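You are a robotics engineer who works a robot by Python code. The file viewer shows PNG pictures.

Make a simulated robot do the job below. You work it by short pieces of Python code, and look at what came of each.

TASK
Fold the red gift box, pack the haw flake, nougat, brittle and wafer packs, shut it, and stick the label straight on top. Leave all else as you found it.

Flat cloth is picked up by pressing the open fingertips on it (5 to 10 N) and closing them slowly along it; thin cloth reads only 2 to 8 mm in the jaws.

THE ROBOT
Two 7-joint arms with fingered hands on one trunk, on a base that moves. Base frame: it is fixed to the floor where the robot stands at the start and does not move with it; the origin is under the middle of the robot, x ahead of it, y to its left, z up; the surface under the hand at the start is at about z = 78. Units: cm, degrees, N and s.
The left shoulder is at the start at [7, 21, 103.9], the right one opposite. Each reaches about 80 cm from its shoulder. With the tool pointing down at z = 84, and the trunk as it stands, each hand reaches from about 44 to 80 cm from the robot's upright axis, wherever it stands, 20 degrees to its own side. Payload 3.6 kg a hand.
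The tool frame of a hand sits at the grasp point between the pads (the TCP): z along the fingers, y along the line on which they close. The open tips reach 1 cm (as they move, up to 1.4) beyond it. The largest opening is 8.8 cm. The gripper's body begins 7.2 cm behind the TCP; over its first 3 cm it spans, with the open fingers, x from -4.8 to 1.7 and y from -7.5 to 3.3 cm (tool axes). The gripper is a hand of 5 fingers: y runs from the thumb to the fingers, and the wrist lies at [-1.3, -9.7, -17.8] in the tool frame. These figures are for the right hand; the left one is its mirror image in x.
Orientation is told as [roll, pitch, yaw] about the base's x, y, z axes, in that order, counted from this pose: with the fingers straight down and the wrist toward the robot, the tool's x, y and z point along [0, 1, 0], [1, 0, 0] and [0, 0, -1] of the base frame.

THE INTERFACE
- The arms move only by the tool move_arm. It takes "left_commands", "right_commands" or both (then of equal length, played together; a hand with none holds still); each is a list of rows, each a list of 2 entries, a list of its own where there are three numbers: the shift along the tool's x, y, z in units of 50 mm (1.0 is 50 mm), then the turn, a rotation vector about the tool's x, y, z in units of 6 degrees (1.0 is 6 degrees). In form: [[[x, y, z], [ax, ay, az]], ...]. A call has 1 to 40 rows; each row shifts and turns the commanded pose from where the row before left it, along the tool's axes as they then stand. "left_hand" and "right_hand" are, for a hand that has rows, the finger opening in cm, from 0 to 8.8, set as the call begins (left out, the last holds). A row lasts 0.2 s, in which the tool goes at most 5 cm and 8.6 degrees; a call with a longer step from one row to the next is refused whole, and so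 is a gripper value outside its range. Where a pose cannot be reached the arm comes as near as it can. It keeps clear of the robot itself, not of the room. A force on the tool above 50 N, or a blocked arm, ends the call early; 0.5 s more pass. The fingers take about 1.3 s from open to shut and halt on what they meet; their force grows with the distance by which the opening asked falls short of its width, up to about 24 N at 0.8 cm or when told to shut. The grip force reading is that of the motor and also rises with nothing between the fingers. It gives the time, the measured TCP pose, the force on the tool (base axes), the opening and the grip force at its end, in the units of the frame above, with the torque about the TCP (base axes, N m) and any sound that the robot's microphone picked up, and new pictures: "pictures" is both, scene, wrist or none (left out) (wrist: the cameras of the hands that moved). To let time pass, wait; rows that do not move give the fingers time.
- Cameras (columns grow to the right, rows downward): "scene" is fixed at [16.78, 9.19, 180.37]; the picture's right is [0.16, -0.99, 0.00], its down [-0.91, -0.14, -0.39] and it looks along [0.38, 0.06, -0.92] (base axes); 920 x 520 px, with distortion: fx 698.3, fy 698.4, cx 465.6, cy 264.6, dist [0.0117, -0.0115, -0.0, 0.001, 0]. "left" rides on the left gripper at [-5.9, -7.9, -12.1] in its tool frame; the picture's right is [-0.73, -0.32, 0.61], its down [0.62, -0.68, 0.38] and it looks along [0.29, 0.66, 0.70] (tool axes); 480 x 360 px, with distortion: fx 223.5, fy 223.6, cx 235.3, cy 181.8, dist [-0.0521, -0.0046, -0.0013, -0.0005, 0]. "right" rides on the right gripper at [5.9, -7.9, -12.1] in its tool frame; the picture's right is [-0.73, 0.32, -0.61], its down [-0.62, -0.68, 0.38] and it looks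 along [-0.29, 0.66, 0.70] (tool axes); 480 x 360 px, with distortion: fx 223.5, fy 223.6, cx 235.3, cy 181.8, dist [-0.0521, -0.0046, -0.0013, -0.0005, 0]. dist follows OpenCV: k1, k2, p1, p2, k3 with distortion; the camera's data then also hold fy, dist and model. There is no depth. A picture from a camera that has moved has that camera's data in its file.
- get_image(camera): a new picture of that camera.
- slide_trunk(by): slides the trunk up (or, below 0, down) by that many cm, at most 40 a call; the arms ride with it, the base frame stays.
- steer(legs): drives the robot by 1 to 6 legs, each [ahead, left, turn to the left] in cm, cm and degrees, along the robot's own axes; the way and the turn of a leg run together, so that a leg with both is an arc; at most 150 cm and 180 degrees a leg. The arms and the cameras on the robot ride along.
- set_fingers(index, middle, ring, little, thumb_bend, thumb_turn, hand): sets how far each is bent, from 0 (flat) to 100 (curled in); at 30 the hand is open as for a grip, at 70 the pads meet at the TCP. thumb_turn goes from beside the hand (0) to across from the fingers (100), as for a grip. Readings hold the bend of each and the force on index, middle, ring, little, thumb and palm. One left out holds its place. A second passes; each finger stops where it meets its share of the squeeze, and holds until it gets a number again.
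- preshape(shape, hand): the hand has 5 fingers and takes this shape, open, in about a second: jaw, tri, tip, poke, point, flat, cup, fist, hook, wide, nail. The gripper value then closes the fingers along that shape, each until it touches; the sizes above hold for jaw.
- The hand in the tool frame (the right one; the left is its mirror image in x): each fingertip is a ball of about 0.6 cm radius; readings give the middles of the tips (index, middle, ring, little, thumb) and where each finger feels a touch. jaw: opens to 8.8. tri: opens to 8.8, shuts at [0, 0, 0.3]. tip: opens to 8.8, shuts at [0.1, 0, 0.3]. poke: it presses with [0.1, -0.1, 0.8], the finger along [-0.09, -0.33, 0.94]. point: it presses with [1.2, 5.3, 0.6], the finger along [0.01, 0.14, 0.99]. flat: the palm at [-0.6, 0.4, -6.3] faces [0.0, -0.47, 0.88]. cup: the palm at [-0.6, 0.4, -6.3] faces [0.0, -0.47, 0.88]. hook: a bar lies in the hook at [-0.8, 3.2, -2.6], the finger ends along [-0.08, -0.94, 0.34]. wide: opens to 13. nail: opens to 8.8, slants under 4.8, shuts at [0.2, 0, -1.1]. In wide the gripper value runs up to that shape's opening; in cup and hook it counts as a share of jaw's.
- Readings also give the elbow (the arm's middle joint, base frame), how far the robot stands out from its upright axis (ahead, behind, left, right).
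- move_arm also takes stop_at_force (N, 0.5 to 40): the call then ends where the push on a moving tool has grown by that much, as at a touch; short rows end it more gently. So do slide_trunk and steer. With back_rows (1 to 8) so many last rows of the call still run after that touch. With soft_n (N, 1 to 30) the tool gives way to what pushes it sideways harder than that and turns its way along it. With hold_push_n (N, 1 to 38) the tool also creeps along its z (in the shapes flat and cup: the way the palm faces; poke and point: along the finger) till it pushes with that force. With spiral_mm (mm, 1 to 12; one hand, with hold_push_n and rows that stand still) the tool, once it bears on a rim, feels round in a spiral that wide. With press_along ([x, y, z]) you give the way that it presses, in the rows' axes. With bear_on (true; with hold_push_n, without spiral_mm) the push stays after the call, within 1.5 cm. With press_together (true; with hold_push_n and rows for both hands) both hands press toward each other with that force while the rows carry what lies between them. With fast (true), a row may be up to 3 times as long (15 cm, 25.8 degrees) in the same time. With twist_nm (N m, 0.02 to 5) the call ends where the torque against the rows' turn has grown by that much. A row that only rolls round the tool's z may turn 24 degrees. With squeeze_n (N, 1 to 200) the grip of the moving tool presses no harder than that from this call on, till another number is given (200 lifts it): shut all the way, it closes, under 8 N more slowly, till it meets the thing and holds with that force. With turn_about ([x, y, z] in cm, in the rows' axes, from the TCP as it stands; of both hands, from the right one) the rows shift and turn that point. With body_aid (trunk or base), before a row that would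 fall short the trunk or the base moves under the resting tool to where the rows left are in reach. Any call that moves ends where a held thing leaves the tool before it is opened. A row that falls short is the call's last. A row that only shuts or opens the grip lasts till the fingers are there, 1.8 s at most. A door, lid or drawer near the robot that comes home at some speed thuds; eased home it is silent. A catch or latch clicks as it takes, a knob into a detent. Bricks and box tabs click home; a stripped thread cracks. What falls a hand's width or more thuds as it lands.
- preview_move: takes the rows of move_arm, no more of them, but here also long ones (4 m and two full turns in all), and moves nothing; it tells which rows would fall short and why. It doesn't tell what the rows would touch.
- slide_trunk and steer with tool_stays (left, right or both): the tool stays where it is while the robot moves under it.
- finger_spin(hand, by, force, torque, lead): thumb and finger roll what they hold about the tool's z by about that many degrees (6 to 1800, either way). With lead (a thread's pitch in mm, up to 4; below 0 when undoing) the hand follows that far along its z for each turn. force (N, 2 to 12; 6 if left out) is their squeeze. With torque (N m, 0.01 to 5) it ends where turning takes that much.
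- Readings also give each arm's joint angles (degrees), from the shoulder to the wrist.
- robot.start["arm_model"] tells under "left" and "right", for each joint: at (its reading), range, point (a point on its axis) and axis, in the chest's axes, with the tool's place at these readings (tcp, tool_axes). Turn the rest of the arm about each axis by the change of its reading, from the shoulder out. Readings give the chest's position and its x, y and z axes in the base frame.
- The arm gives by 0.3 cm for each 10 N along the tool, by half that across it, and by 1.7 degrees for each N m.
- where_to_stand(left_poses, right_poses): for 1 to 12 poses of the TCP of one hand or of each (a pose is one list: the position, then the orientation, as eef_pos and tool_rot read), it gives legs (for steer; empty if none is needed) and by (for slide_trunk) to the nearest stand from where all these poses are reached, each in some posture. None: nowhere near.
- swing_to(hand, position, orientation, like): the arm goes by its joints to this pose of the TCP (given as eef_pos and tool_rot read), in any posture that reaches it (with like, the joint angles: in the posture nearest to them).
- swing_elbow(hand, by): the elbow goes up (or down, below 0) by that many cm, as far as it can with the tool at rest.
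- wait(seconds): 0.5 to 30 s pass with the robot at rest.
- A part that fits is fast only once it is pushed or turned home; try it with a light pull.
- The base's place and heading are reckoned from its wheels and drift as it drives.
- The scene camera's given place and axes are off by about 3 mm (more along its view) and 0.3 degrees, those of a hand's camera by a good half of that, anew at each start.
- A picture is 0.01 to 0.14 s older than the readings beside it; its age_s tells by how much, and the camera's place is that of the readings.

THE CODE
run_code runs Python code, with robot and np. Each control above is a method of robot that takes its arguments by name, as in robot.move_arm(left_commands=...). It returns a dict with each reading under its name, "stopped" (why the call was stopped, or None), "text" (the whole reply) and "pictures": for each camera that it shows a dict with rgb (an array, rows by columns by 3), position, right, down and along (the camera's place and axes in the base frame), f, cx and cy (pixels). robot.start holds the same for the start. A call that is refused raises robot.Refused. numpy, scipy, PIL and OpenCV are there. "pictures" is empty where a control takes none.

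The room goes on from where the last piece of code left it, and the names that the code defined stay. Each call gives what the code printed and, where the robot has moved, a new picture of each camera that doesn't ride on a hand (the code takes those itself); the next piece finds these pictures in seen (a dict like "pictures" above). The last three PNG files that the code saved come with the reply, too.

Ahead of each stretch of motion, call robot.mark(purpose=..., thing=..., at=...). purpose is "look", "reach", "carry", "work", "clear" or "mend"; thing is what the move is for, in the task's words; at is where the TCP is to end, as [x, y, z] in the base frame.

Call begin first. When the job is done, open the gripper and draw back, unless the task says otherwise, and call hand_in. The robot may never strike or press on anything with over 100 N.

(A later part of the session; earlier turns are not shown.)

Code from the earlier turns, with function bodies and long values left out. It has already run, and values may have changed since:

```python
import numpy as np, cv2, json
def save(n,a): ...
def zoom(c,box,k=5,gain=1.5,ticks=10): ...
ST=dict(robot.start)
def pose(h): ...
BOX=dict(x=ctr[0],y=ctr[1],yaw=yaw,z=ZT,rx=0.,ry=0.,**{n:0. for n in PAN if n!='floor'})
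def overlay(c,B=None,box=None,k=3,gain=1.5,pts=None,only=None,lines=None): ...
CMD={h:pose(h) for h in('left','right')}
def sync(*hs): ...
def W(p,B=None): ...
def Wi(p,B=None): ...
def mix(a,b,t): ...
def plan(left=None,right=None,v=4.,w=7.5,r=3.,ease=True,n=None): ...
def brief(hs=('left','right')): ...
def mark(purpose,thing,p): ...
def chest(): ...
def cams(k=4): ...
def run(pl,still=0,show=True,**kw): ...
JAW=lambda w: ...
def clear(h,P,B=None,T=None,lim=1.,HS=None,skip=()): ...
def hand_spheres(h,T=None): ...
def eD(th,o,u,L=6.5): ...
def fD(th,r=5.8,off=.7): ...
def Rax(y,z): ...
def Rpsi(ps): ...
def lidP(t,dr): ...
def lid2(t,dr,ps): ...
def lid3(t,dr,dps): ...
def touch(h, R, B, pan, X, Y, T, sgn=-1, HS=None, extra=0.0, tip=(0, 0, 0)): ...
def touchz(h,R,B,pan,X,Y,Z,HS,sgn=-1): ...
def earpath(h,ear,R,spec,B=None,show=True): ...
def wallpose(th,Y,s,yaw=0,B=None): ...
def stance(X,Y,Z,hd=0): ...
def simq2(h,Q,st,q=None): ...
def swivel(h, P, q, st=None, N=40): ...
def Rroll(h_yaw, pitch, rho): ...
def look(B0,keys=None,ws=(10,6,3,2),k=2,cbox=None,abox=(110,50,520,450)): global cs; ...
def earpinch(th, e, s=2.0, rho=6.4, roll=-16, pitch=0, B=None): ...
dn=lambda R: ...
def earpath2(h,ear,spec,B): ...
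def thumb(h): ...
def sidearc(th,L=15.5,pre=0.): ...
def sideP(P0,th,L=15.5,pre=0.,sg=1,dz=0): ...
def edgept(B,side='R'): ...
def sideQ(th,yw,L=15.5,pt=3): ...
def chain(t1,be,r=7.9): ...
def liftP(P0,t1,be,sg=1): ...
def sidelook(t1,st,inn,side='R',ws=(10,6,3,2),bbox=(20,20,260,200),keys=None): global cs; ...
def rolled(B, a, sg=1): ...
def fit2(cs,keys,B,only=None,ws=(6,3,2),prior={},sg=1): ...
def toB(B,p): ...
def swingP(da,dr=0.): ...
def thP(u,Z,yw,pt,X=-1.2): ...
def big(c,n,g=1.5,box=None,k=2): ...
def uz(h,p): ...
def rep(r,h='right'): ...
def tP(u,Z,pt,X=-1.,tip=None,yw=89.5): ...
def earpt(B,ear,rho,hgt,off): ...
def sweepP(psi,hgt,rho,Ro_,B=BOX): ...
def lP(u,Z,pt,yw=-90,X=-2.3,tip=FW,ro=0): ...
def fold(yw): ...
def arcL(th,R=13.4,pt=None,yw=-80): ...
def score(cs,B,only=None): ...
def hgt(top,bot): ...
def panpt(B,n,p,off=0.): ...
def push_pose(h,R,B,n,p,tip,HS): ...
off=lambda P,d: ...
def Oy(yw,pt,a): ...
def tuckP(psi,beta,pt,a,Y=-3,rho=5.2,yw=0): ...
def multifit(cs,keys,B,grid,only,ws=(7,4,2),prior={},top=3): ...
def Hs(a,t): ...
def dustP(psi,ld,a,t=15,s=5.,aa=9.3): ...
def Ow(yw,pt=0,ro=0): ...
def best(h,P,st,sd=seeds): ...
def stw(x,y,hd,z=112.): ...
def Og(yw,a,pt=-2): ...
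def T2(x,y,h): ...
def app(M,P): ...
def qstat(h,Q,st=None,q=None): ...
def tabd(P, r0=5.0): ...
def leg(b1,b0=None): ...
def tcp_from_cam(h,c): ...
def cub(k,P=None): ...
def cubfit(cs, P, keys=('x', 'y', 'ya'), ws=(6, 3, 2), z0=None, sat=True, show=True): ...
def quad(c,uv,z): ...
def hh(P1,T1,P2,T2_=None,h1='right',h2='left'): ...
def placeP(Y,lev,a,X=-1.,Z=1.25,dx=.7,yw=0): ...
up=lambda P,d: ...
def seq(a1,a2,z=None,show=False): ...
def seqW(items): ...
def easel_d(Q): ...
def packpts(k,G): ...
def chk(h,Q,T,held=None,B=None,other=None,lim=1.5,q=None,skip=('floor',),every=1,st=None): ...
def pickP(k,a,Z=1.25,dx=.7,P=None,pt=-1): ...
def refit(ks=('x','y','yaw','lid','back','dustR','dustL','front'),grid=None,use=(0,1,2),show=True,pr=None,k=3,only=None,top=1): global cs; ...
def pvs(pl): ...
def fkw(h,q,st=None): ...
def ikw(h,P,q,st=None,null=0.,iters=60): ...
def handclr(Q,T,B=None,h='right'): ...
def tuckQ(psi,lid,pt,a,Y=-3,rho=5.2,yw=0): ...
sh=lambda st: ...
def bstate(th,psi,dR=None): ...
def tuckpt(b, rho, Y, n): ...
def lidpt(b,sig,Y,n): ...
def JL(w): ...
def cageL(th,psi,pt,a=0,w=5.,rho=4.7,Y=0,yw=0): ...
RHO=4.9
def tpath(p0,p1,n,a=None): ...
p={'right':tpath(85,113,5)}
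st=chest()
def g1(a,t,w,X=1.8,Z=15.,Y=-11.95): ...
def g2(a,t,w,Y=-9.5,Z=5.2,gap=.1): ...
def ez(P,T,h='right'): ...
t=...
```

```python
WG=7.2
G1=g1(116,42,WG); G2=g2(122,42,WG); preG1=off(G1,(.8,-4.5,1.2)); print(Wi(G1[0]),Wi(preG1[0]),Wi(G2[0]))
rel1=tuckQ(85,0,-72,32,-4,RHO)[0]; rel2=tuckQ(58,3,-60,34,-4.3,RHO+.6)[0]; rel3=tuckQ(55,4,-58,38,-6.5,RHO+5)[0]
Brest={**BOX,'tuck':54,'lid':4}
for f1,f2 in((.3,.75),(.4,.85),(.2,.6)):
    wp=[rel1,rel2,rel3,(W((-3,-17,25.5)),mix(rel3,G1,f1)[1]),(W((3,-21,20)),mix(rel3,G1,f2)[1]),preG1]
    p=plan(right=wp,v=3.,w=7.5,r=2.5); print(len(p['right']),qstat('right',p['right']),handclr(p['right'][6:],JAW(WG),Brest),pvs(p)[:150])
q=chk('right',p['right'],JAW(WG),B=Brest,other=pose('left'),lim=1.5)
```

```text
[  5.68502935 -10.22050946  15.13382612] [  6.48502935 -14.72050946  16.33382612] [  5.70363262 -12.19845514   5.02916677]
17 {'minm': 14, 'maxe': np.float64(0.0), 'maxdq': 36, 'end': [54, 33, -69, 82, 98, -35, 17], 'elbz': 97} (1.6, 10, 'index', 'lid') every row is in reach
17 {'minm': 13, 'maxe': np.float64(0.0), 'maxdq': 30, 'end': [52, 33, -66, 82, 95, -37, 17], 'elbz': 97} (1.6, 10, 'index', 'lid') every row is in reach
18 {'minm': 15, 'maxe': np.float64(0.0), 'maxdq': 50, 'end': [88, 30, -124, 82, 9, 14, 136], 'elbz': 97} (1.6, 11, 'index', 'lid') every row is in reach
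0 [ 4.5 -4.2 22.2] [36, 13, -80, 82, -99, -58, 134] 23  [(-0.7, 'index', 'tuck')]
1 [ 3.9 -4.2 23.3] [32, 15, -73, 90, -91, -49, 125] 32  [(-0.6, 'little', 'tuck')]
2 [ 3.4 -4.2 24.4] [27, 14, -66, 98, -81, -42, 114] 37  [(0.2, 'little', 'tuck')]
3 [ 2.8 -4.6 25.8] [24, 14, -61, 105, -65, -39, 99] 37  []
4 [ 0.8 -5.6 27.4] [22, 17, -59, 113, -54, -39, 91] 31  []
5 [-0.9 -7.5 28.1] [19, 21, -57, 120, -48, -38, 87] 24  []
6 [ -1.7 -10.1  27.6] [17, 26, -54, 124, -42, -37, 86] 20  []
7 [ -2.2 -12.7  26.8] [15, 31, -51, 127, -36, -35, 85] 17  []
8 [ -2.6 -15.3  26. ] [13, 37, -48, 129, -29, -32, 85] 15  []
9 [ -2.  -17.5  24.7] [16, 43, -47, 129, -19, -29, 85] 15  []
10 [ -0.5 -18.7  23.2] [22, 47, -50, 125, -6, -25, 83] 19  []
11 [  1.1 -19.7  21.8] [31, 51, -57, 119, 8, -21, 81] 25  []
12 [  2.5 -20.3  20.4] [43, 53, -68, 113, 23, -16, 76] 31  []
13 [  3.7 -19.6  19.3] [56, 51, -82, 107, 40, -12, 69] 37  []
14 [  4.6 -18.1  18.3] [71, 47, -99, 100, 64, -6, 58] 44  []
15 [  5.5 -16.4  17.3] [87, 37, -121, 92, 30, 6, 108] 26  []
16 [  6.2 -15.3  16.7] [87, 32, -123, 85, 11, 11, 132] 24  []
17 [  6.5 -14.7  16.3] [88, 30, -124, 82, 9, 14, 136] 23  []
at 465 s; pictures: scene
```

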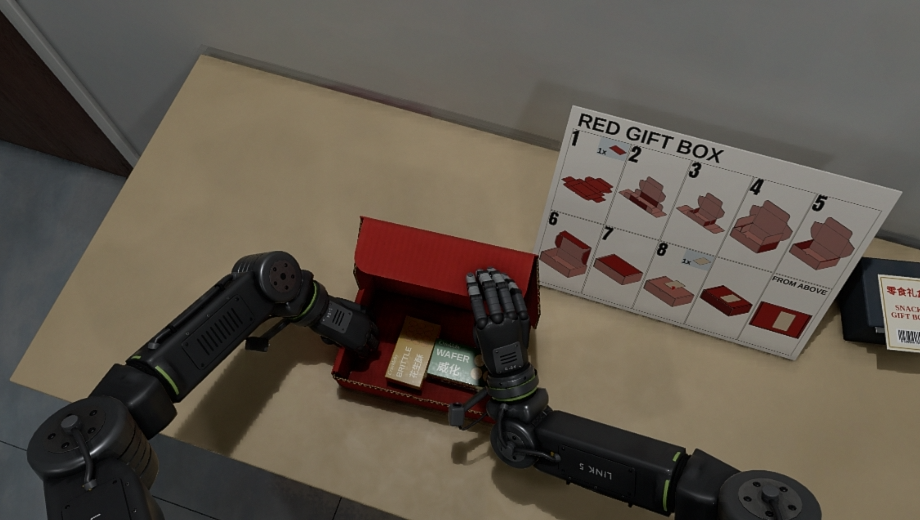

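```python
wp=[rel1,rel2,rel3,(W((-3,-17.5,25.5)),mix(rel3,G1,.3)[1]),(W((3,-21,20)),mix(rel3,G1,.75)[1]),preG1]
p=plan(right=wp,v=3.,w=7.5,r=2.5); p['right']=[mix(CMD['right'],p['right'][0],.5)]+p['right']; assert pvs(p).startswith('every')
mark('clear','tuck flap of the gift box',preG1[0])
try: r=run(p,right_hand=WG)
except RuntimeError as e: print('ERR',e)
print(ST['right_elbow']); brief(('left',))
BOX.update(tuck=54,lid=4)
Bn=refit(ks=('x','y','yaw','lid','tuck','dustR','dustL','back','front'),grid={'tuck':[45,55,65],'lid':[1,5]},pr={'x':.5,'y':.5,'yaw':1.5,'tuck':12,'back':1.5},top=2)
```

```text
t 468.9 stopped: None ["right joints allow a turn about the tool's z of: [30.0, -70.0]", 'stops so far: 1, the hardest at 52 N']
right box [  6.63 -15.01  16.36] rpy [47.9 -0.2 26. ] err [ 0.11 -0.3   0.02] 0.2 F [0.9, -0.7, -0.1] w 7.24 ff [0.1, 0.0, 0.0, 0.0, 0.0, 0.0] q [89, 30, -125, 84, 14, 14, 132]
[26.6, -30.87, 122.63]
left box [-2.21 12.5   1.1 ] rpy [ -0.3   0.1 -94. ] err [-0.35 -0.03  0.03] 0.7 F [0.5, -0.3, -0.1] w 0.81 ff [14.1, 6.1, 1.9, 0.0, 20.5, 0.3] q [44, 48, -68, 68, 108, -65, -95]
228 {'x': 43.84, 'y': 17.12, 'yaw': -4.95, 'lid': 9.07, 'tuck': 52.25, 'dustR': 74.74, 'dustL': 95.13, 'back': 83.38, 'front': 87.88}
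225 {'x': 43.85, 'y': 17.12, 'yaw': -4.92, 'lid': 8.91, 'tuck': 52.29, 'dustR': 74.72, 'dustL': 95.2, 'back': 83.51, 'front': 87.82}
at 469 s; pictures: scene, a.png, b.png
```

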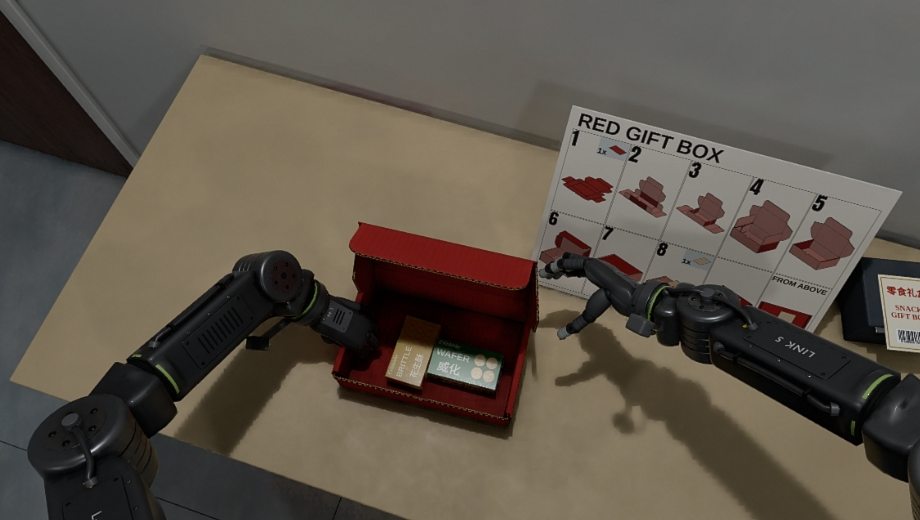

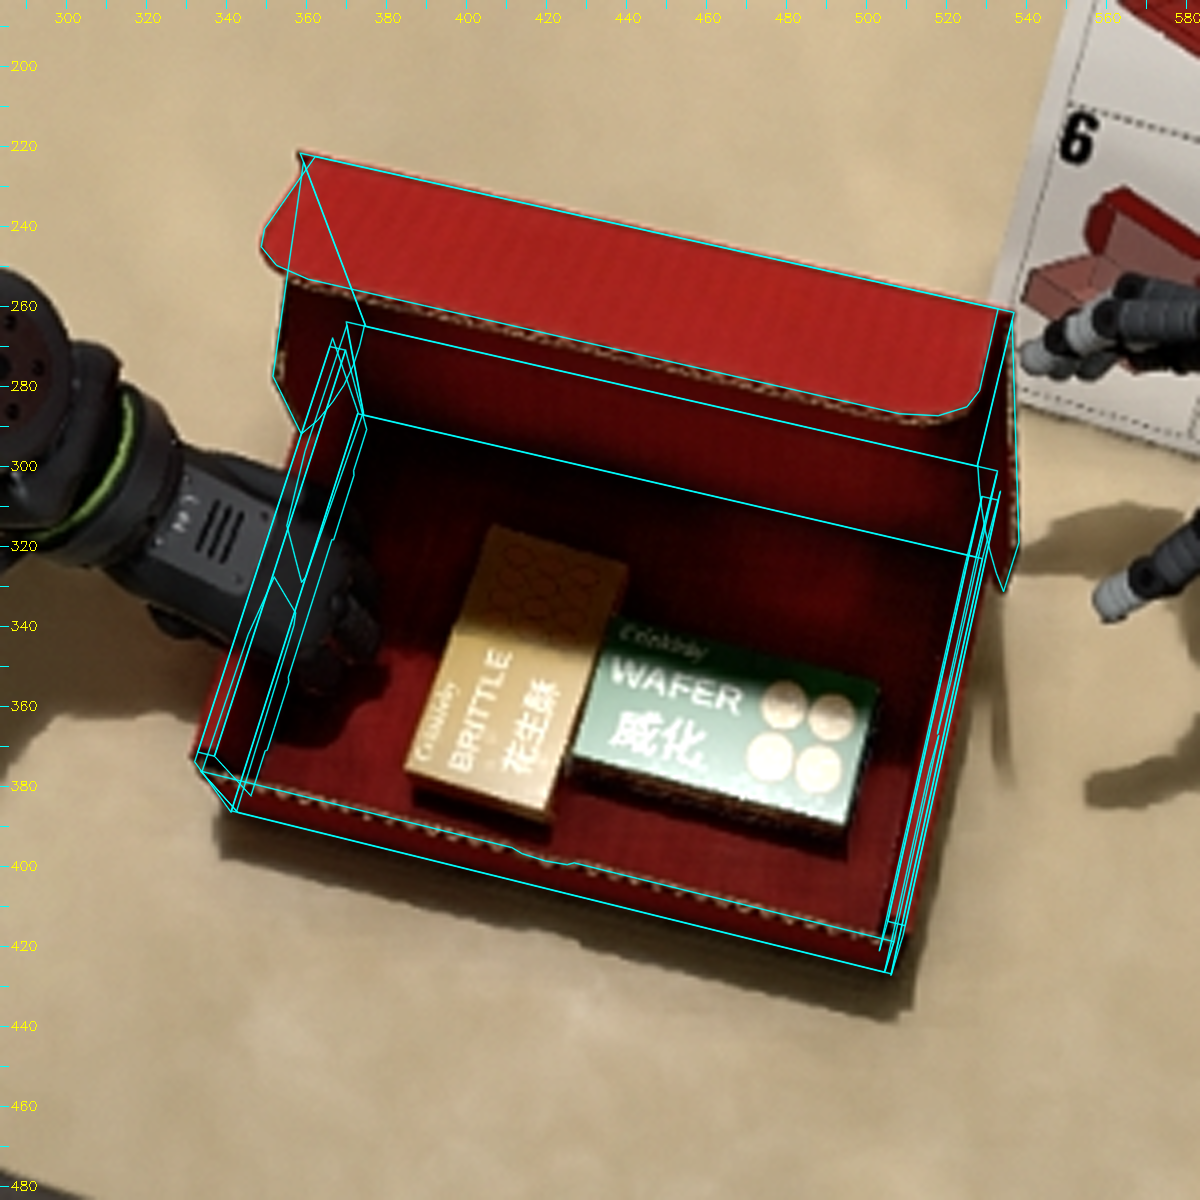

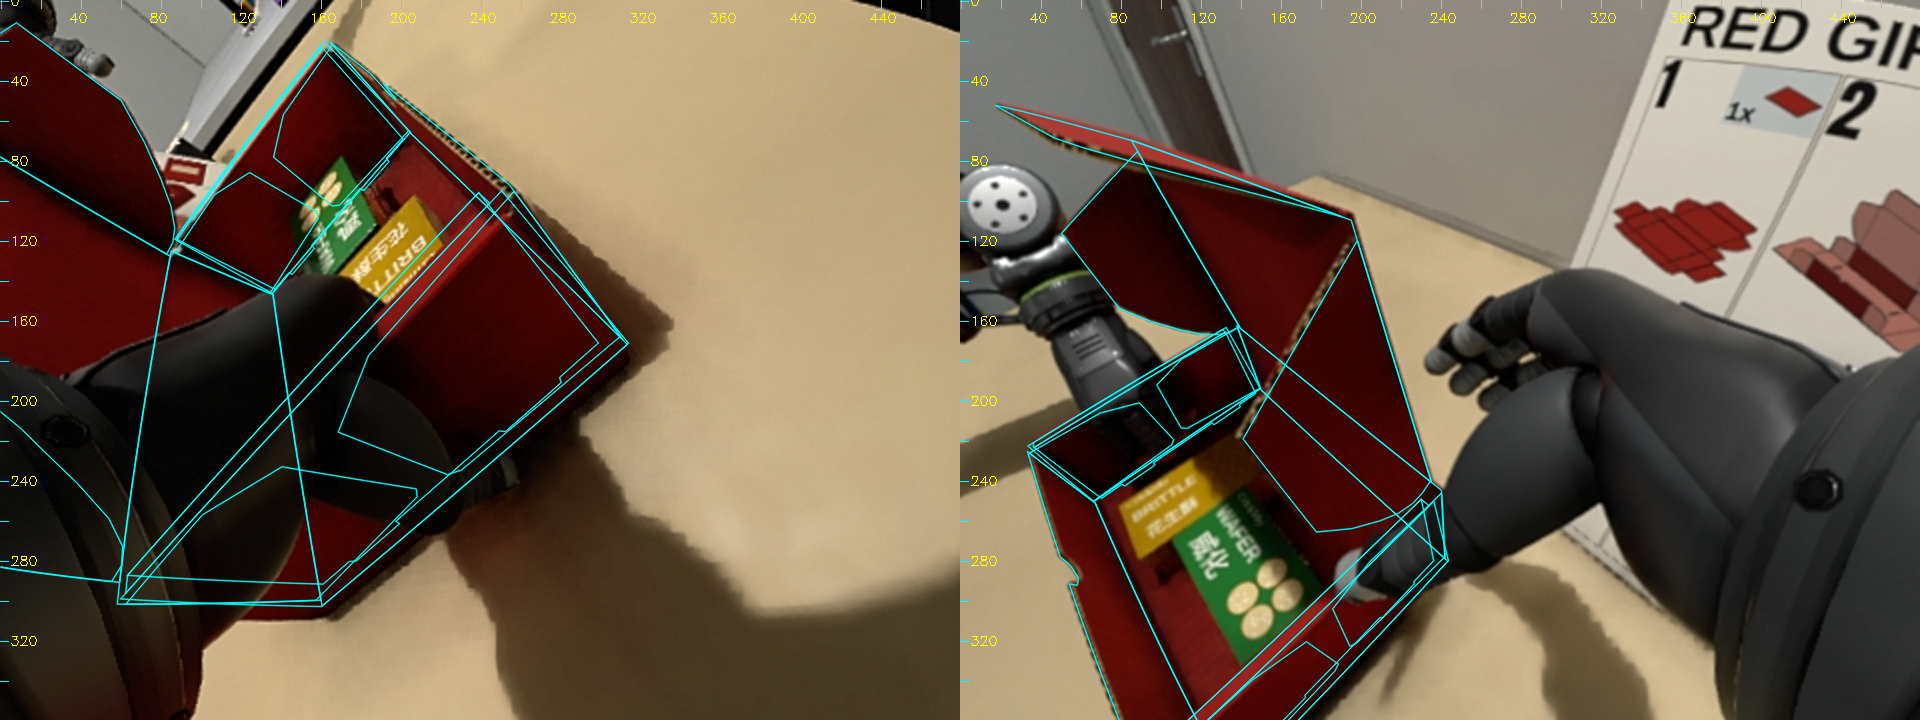

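```python
cs=cams(8)
save('a.png',np.hstack([zoom(cs[2],(190,210,270,300),9,3),zoom(cs[2],(100,135,180,225),9,3)]))
save('b.png',np.hstack([zoom(cs[1],(60,90,150,170),9,3),overlay(cs[1],Bn,(60,90,150,170),9,3)]))
save('c.png',np.hstack([overlay(cs[2],Bn,(190,210,270,300),9,3),overlay(cs[2],Bn,(100,135,180,225),9,3)]))
```

```text
at 469 s; pictures: a.png, b.png, c.png
```

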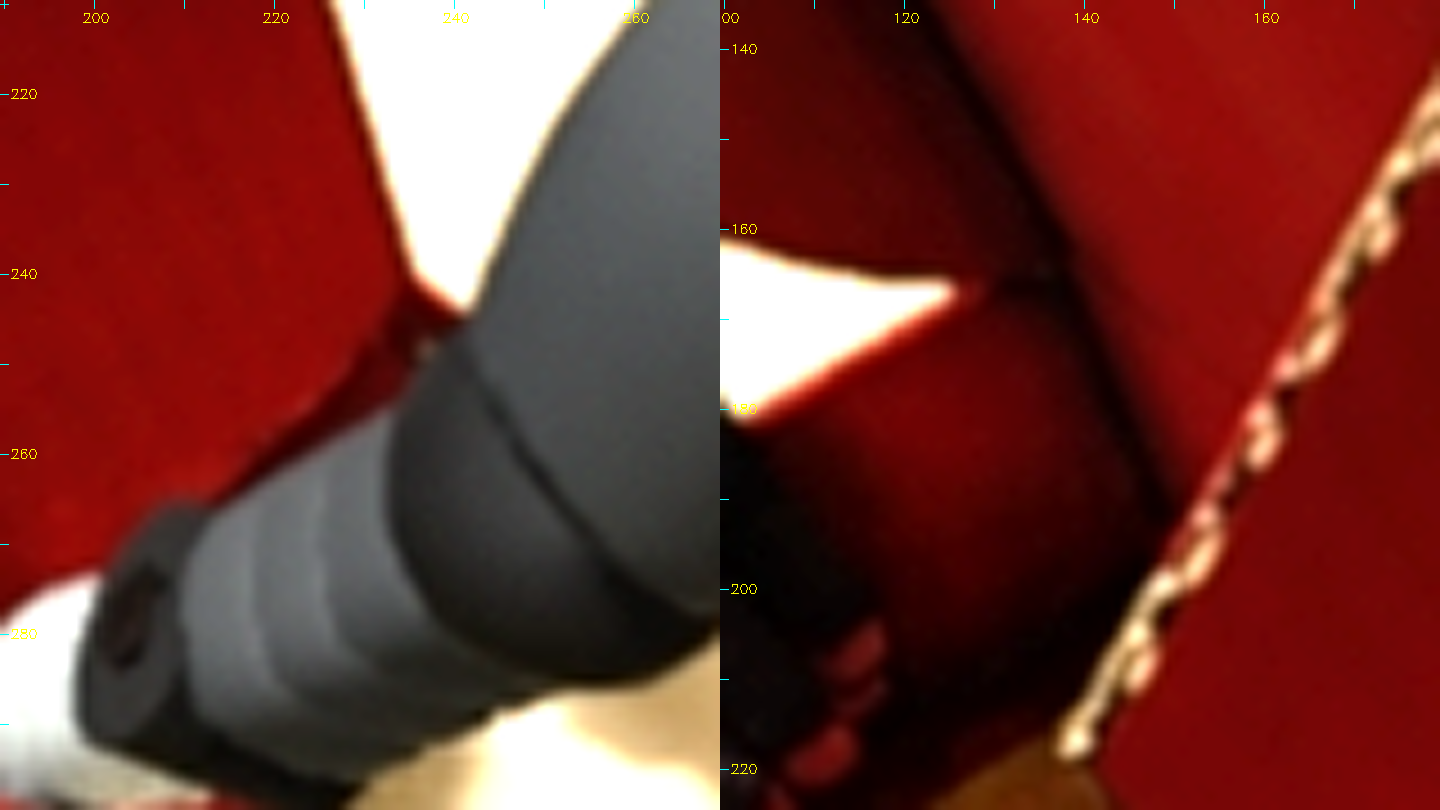

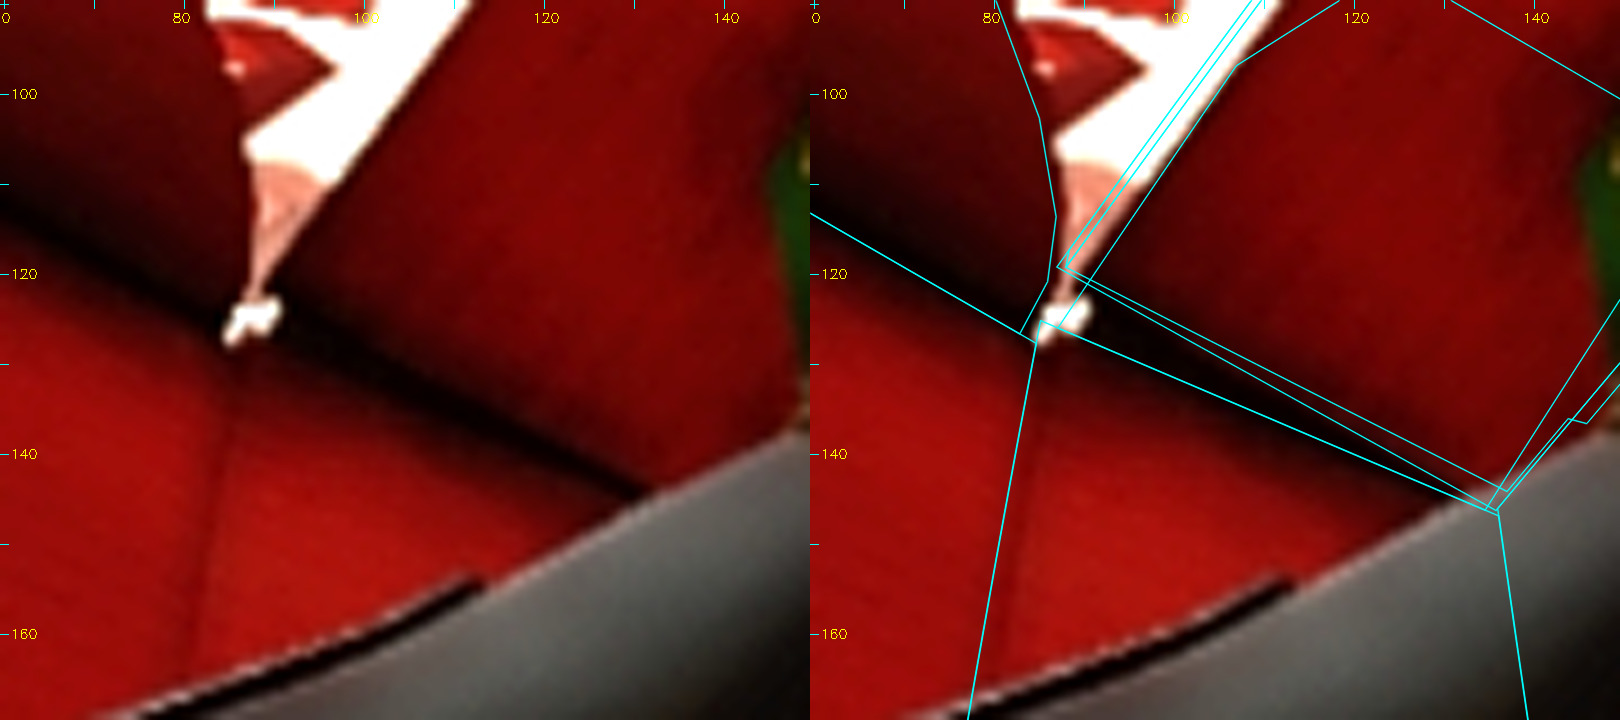

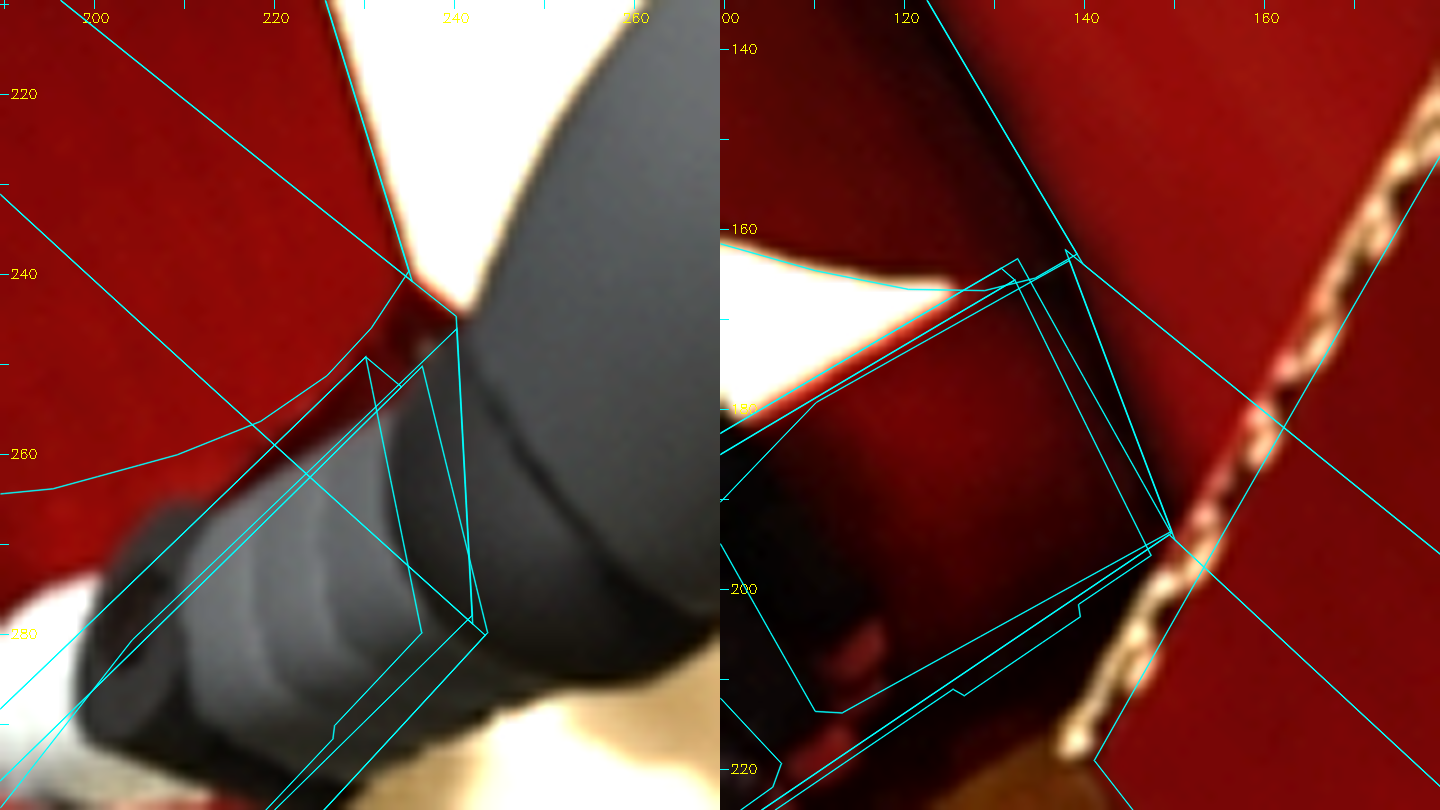

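```python
BOX['back']=85
Bn=refit(ks=('x','y','yaw','lid','tuck','dustR','dustL','front'),grid={'tuck':[52],'lid':[7.5]},pr={'x':.5,'y':.5,'yaw':1.5,'tuck':5},top=1,show=False)
BOX.update({k:Bn[k] for k in('x','y','yaw','lid','tuck','dustR','dustL','front')}); yb=BOX['yaw']; th0=180-BOX['back']-BOX['lid']; print(th0)
sync('left'); L0=CMD['left']; WL=5.; YL=-2
cp=[(th0,52.3,-15),(74,62,-15),(60,72,-15),(45,83,-20),(35,94,-30),(27,104,-41),(21,103,-44)]
for a in(-20,-30):
    Q=[cageL(*c_,a=a,w=WL,Y=YL)[0] for c_ in cp]; pre=off(Q[0],(.6,0,1.5))
    for f1,f2 in((.25,.7),(.15,.55)):
        wp=[off(L0,(-1.8,0,4)),off(L0,(-3,.5,9.5)),(W((-6,12,19)),mix(L0,pre,f1)[1]),(W((-3,4,31)),mix(L0,pre,f2)[1]),(W((4.5,-1,32)),pre[1]),pre]
        p=plan(left=wp,v=4,r=3); pf=plan(left=wp+Q,v=4.5,w=8,r=2)
        print(a,f1,len(p['left']),qstat('left',pf['left']),handclr(p['left'][2:-1],JAW(WL),None,'left'),pvs(pf)[:150])
for c_ in cp:
    P,b=cageL(*c_,a=-30,w=WL,Y=YL); print(c_,Wi(P[0]).round(1),'tip',Wi(tuckpt(b,6.95,0,0)).round(2),clear('left',P,b,JAW(WL),.9))
```

```text
228 {'x': 44.02, 'y': 17.09, 'yaw': -4.92, 'lid': 7.37, 'tuck': 52.41, 'dustR': 74.89, 'dustL': 95.16, 'front': 86.47}
87.63201902267348
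-20 0.25 18 {'minm': 12, 'maxe': np.float64(0.0), 'maxdq': 20, 'end': [-5, 46, -45, 118, -66, -34, 113], 'elbz': 102} (1.4, 7, 'little', 'tuck') every row is in reach
-20 0.15 19 {'minm': 12, 'maxe': np.float64(0.0), 'maxdq': 20, 'end': [-4, 46, -45, 118, -66, -34, 113], 'elbz': 102} (1.4, 6, 'little', 'tuck') every row is in reach
-30 0.25 18 {'minm': 15, 'maxe': np.float64(0.0), 'maxdq': 19, 'end': [-19, 28, -17, 114, -49, 0, 89], 'elbz': 98} (1.3, 7, 'little', 'tuck') every row is in reach
-30 0.15 19 {'minm': 15, 'maxe': np.float64(0.0), 'maxdq': 20, 'end': [-19, 28, -17, 114, -52, 0, 92], 'elbz': 98} (1.3, 6, 'little', 'tuck') every row is in reach
(np.float64(87.63201902267348), 52.3, -15) [ 7.7 -1.9 27.5] tip [ 2.48 -0.   27.23] [(-0.0, 'thumb', 'tuck')]
(74, 62, -15) [ 3.  -1.9 25.2] tip [-2.34 -0.   24.08] [(-0.0, 'thumb', 'tuck')]
(60, 72, -15) [-0.8 -1.9 21.8] tip [-5.89  0.   19.7 ] [(0.0, 'thumb', 'tuck'), (0.86, 'ring', 'lid')]
(45, 83, -20) [-3.6 -1.9 17.5] tip [-7.85 -0.   14.36] [(-0.01, 'ring', 'lid'), (-0.0, 'thumb', 'tuck'), (0.18, 'middle', 'lid'), (0.19, 'little', 'lid'), (0.47, 'index', 'lid'), (0.79, 'little', 'tuck')]
(35, 94, -30) [-4.5 -1.9 14.6] tip [-7.72 -0.   10.57] [(-0.17, 'ring', 'lid'), (-0.0, 'thumb', 'tuck'), (0.01, 'middle', 'lid'), (0.03, 'little', 'lid'), (0.31, 'index', 'lid'), (0.83, 'little', 'tuck')]
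(27, 104, -41) [-4.7 -1.9 12.4] tip [-6.84 -0.    7.86] [(0.0, 'ring', 'lid'), (0.0, 'thumb', 'tuck'), (0.17, 'middle', 'lid'), (0.18, 'little', 'lid'), (0.43, 'index', 'lid'), (0.8, 'little', 'tuck')]
(21, 103, -44) [-5.1 -1.9 10.9] tip [-6.91 -0.    6.24] [(-0.18, 'ring', 'lid'), (-0.0, 'thumb', 'tuck'), (0.01, 'middle', 'lid'), (0.02, 'little', 'lid'), (0.3, 'index', 'lid'), (0.79, 'little', 'tuck')]
at 469 s; pictures: scene
```

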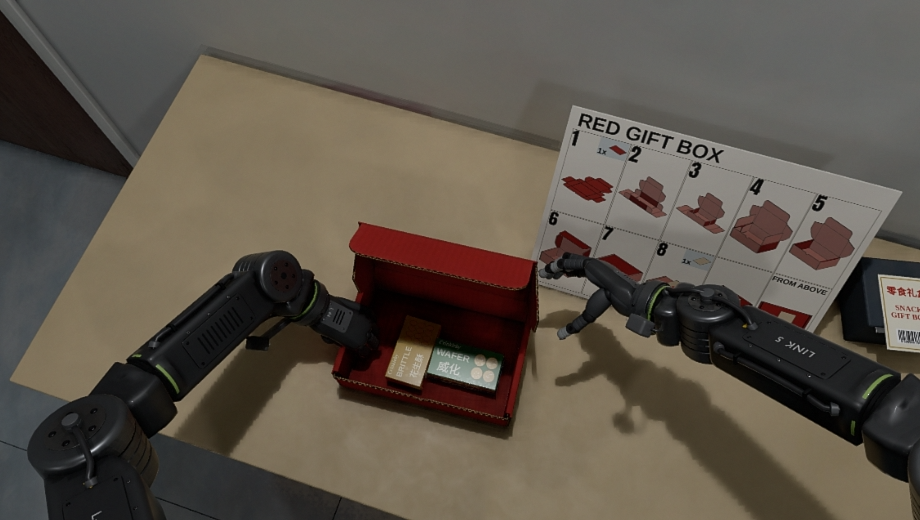

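```python
AL=-22
Q=[cageL(*c_,a=AL,w=WL,Y=YL)[0] for c_ in cp]; pre=off(Q[0],(.6,0,1.6))
wp=[off(L0,(-1.8,0,4)),off(L0,(-3,.5,9.8)),(W((-7.5,12,19)),mix(L0,pre,.25)[1]),(W((-4.5,4,31.5)),mix(L0,pre,.7)[1]),(W((4.5,-1,32.3)),pre[1]),pre]
p=plan(left=wp,v=3.8,r=3); p['left']=[L0]*2+p['left']
q=chk('left',p['left'],JAW(WL),other=pose('right'),lim=2.); t=pvs(p); print(t); assert t.startswith('every')
mark('reach','tuck flap and lid of the gift box',pre[0])
try: r=run(p,left_hand=WL)
except RuntimeError as e: print('ERR',e)
print(ST['left_fingertips'])
Bn=refit(ks=('x','y','yaw','lid','tuck','dustR','dustL','front','back'),grid={'yaw':[yb-1,yb+1]},pr={'x':.7,'y':.7,'yaw':2,'tuck':5,'back':1.5},top=2)
```

```text
0 [-2.4 12.6  1.1] [50, 49, -77, 68, 114, -62, -97] 19  [(-0.2, 'palm', 'inL'), (-0.2, 'palm', 'stripL'), (0.2, 'middle', 'table')]
1 [-2.4 12.6  1.1] [50, 49, -78, 68, 115, -61, -97] 20  [(-0.2, 'palm', 'inL'), (-0.2, 'palm', 'stripL'), (0.2, 'middle', 'table')]
2 [-3.1 12.6  2.7] [51, 53, -78, 73, 114, -61, -94] 20  [(1.1, 'index', 'inL'), (1.1, 'index', 'stripL'), (1.5, 'palm', 'dustL')]
3 [-4.3 12.7  6. ] [54, 58, -80, 82, 114, -60, -89] 21  [(1.1, 'palm', 'dustL'), (1.5, 'index', 'inL'), (1.8, 'little', 'stripL')]
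4 [-5.1 13.   9.4] [58, 63, -82, 88, 116, -61, -86] 20  [(1.7, 'index', 'inL'), (1.7, 'index', 'stripL'), (1.8, 'palm', 'dustL')]
5 [-5.8 12.9 12.7] [58, 68, -79, 95, 116, -60, -79] 21  []
6 [-6.5 12.5 15.2] [55, 72, -73, 101, 116, -58, -71] 23  []
7 [-7.  12.1 17.5] [50, 75, -66, 106, 116, -55, -64] 26  []
8 [-7.1 11.4 19.7] [47, 78, -60, 110, 115, -51, -55] 30  []
9 [-6.8 10.2 21.8] [45, 79, -56, 114, 113, -48, -45] 30  []
10 [-6.3  8.9 23.8] [44, 80, -54, 118, 108, -44, -33] 26  []
11 [-5.9  7.6 25.9] [45, 80, -53, 122, 102, -42, -19] 22  []
12 [-5.4  6.3 27.9] [47, 80, -52, 126, 94, -40, -4] 18  []
13 [-4.8  5.  29.9] [50, 79, -51, 129, 85, -41, 12] 15  []
14 [-3.7  3.7 31.2] [52, 76, -52, 130, 75, -44, 28] 14  []
15 [-1.8  2.5 31.7] [55, 72, -53, 130, 66, -47, 41] 14  []
16 [ 0.4  1.3 31.9] [58, 67, -56, 128, 57, -51, 53] 16  []
17 [ 2.6  0.1 32.1] [63, 62, -62, 126, 49, -54, 65] 18  []
18 [ 5.5 -1.2 31.3] [68, 57, -69, 121, 43, -56, 74] 23  []
19 [ 7.4 -1.7 29.8] [69, 55, -72, 117, 41, -53, 74] 27  [(1.8, 'thumb', 'tuck')]
20 [ 8.3 -1.9 29.1] [69, 53, -73, 114, 40, -52, 74] 29  [(1.7, 'thumb', 'tuck')]
every row is in reach
t 475.5 stopped: None ["left joints allow a turn about the tool's z of: [40.0, -150.0]", 'stops so far: 1, the hardest at 52 N']
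left box [ 8.3  -1.84 28.95] rpy [-21.8 -15.1   0.1] err [ 0.02  0.09 -0.12] 0.3 F [-0.4, 0.4, 0.1] w 4.99 ff [0.0, 0.0, 0.1, 0.0, 0.0, 0.0] q [60, 50, -60, 115, 40, -57, 68]
[[-0.46, 3.07, 0.4], [0.94, 3.06, 0.27], [2.34, 3.09, -0.01], [3.57, 3.32, -1.0], [-0.1, -3.17, 0.19]]
251 {'x': 43.85, 'y': 17.23, 'yaw': -5.3, 'lid': 7.99, 'tuck': 55.25, 'dustR': 74.45, 'dustL': 93.49, 'front': 87.78, 'back': 83.45}
251 {'x': 43.86, 'y': 17.23, 'yaw': -5.3, 'lid': 7.96, 'tuck': 55.26, 'dustR': 74.44, 'dustL': 93.49, 'front': 87.77, 'back': 83.48}
at 476 s; pictures: scene, a.png, b.png
```

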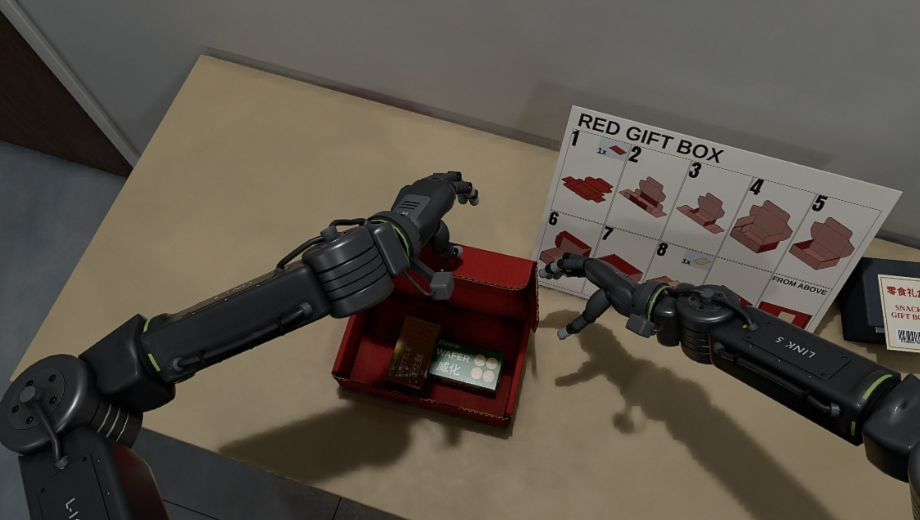

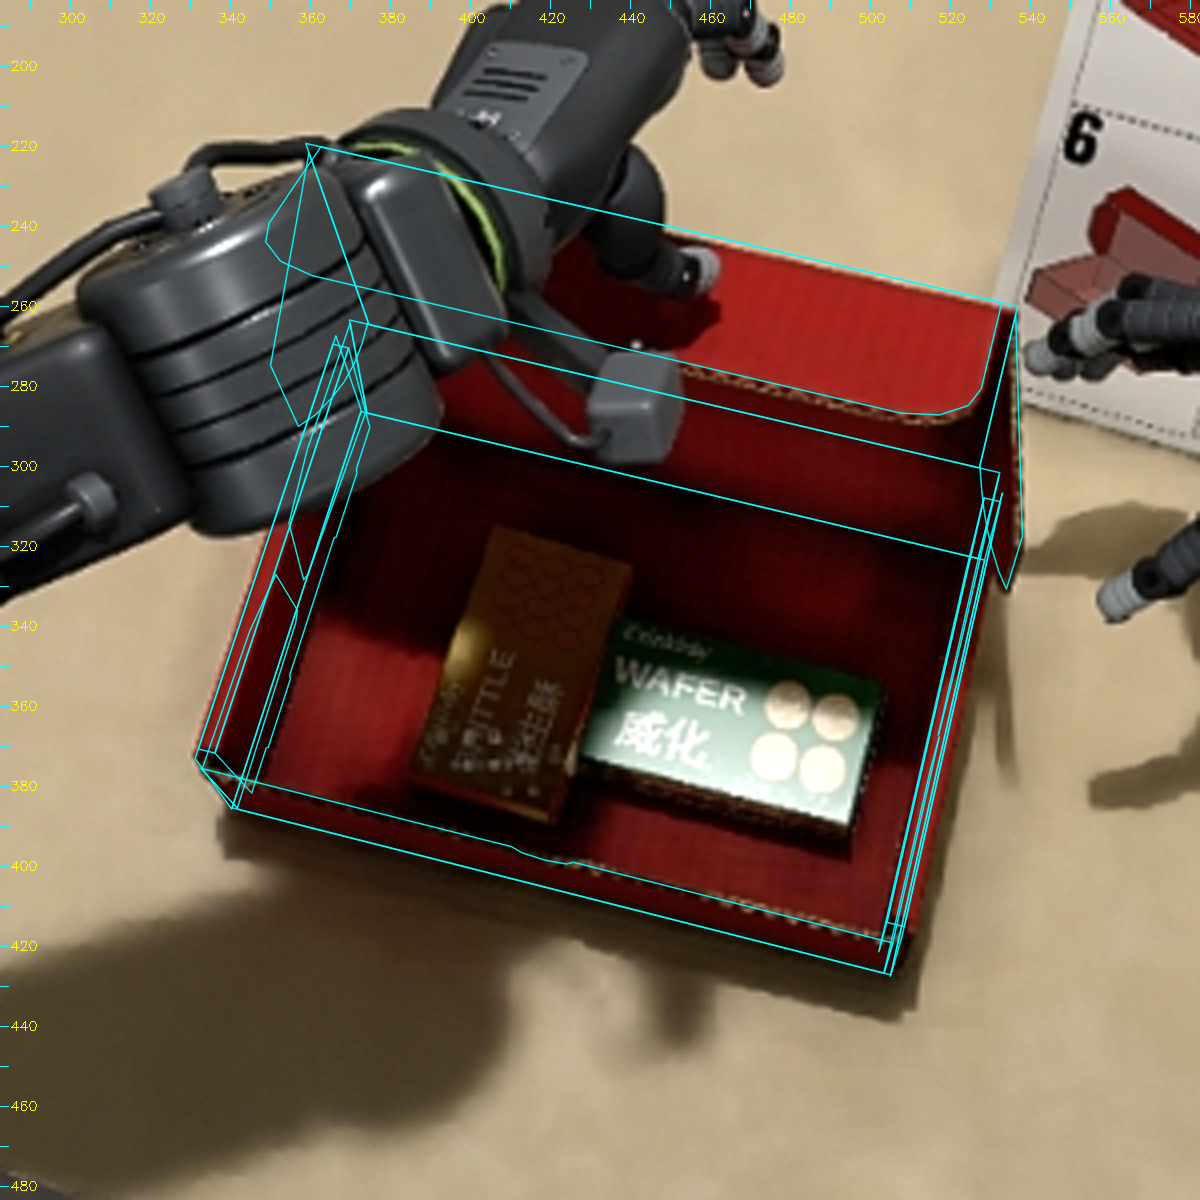

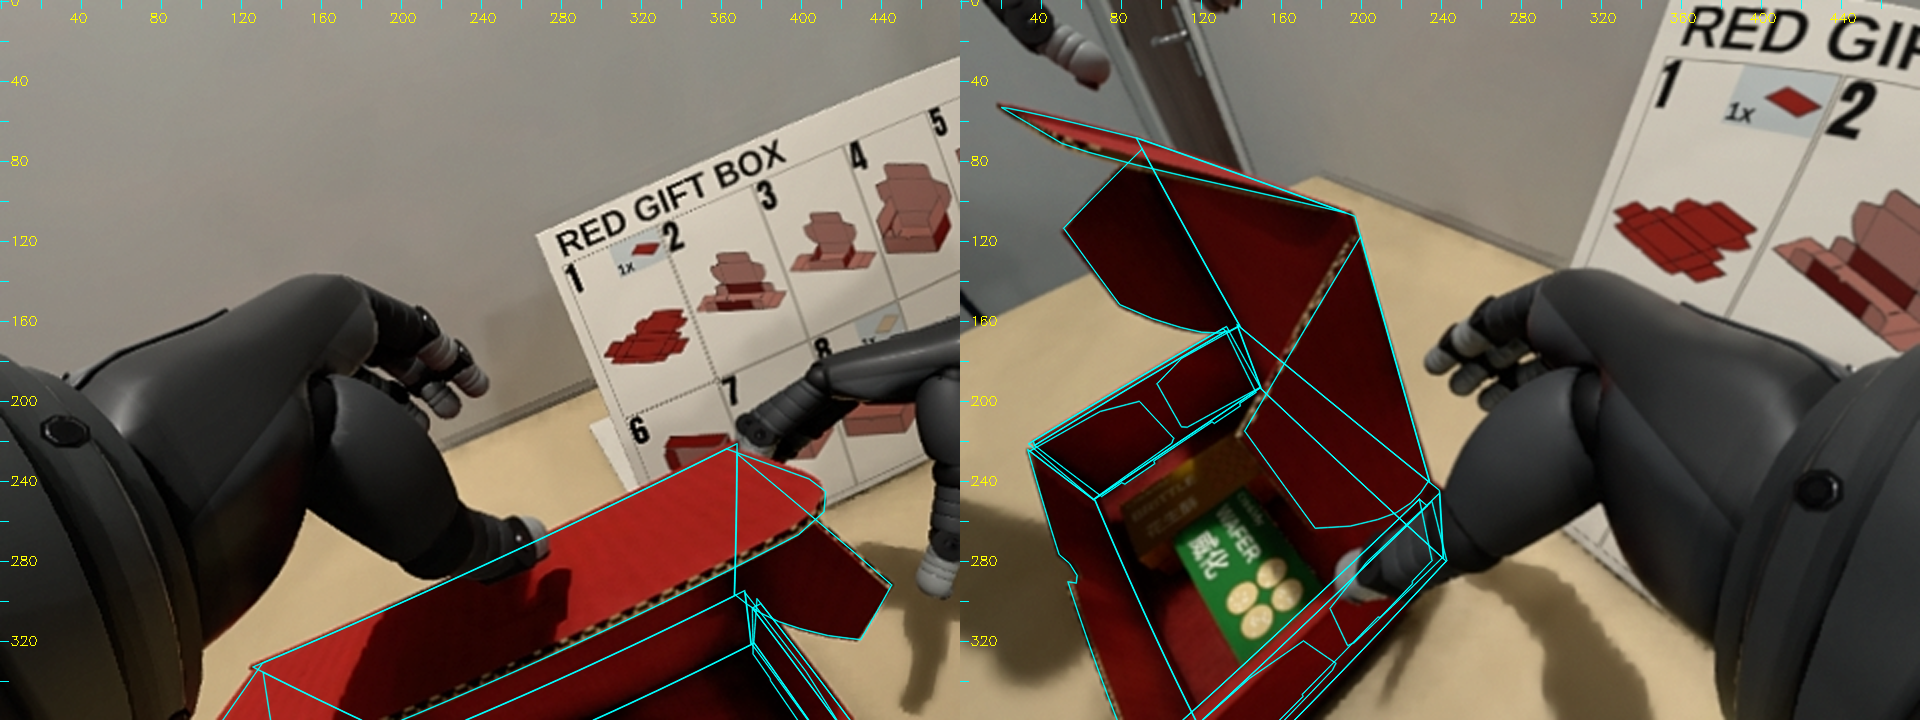

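```python
BOX.update(x=43.87,y=17.15,yaw=-5.2,back=84,lid=7.6,tuck=54.3,dustR=74.6,dustL=94,front=87.7); yb=BOX['yaw']; th0=180-BOX['back']-BOX['lid']
G1=g1(116,42,WG,3.3,14.2,-11.9)
cp=[(th0,54.3,-15),(74,63,-15),(60,72,-15),(45,83,-20),(35,94,-30),(27,104,-41),(21,103,-44)]
def cpath(t0,t1,n,**kw):
    xs=np.array(cp,float)[::-1]; return [cageL(t,np.interp(t,xs[:,0],xs[:,1]),np.interp(t,xs[:,0],xs[:,2]),a=AL,w=WL,Y=YL,**kw)[0] for t in np.linspace(t0,t1,n+1)[1:]]
C0=cageL(*cp[0],a=AL,w=WL,Y=YL)[0]
pa=plan(left=[C0],right=[G1],n=5); Lc=cpath(th0,63,8)
p={'left':pa['left']+Lc,'right':pa['right']+[G1]*len(Lc)}
print([clear('right',G1,bstate(th,60,93),JAW(WG),.8) for th in(88,63)],hh(G1,JAW(WG),Lc[-1],JAW(WL)))
t=pvs(p); print(t); assert t.startswith('every')
mark('work','lid of the gift box',Lc[-1][0])
try: r=run(p)
except RuntimeError as e: print('ERR',e)
print(ST['left_touch'],ST['right_touch'])
BOX.update(bstate(63,70,93))
Bn=refit(ks=('x','y','yaw','lid','tuck','dustR','dustL','back'),grid={'lid':[28,34],'tuck':[62,72]},pr={'x':.7,'y':.7,'yaw':2,'tuck':10,'back':2.5,'dustR':8},top=2)
```

```text
[[(-0.07, 'thumb', 'dustR')], [(-0.24, 'thumb', 'dustR')]] (11.6, 'index', 'index')
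every row is in reach
t 479.3 stopped: None ["left joints allow a turn about the tool's z of: [40.0, -30.0]", "right joints allow a turn about the tool's z of: [30.0, -60.0]", 'stops so far: 1, the hardest at 52 N']
left box [-0.01 -1.81 22.63] rpy [-21.8 -14.8  -0. ] err [-0.01  0.12  0.03] 0.3 F [0.1, -1.3, 2.2] w 5.37 ff [0.1, 0.1, 0.0, 0.1, 2.4, 0.1] q [44, 58, -61, 130, 24, -56, 79]
right box [  7.22 -10.23  14.42] rpy [47.7 -0.3 26.1] err [ 0.03 -0.06  0.08] 0.4 F [-1.1, -1.8, -0.6] w 7.1 ff [0.0, 0.1, 0.0, 0.1, 1.6, 0.1] q [85, 22, -124, 76, 15, 13, 132]
[None, None, None, None, [0.42, -3.54, 0.98]] [None, None, None, None, [0.31, -4.12, 0.59]]
193 {'x': 44.08, 'y': 16.9, 'yaw': -5.18, 'lid': 26.75, 'tuck': 77.43, 'dustR': 93.0, 'dustL': 91.51, 'back': 89.9}
193 {'x': 44.08, 'y': 16.9, 'yaw': -5.18, 'lid': 26.75, 'tuck': 77.41, 'dustR': 93.0, 'dustL': 91.51, 'back': 89.9}
at 479 s; pictures: scene, a.png, b.png
```

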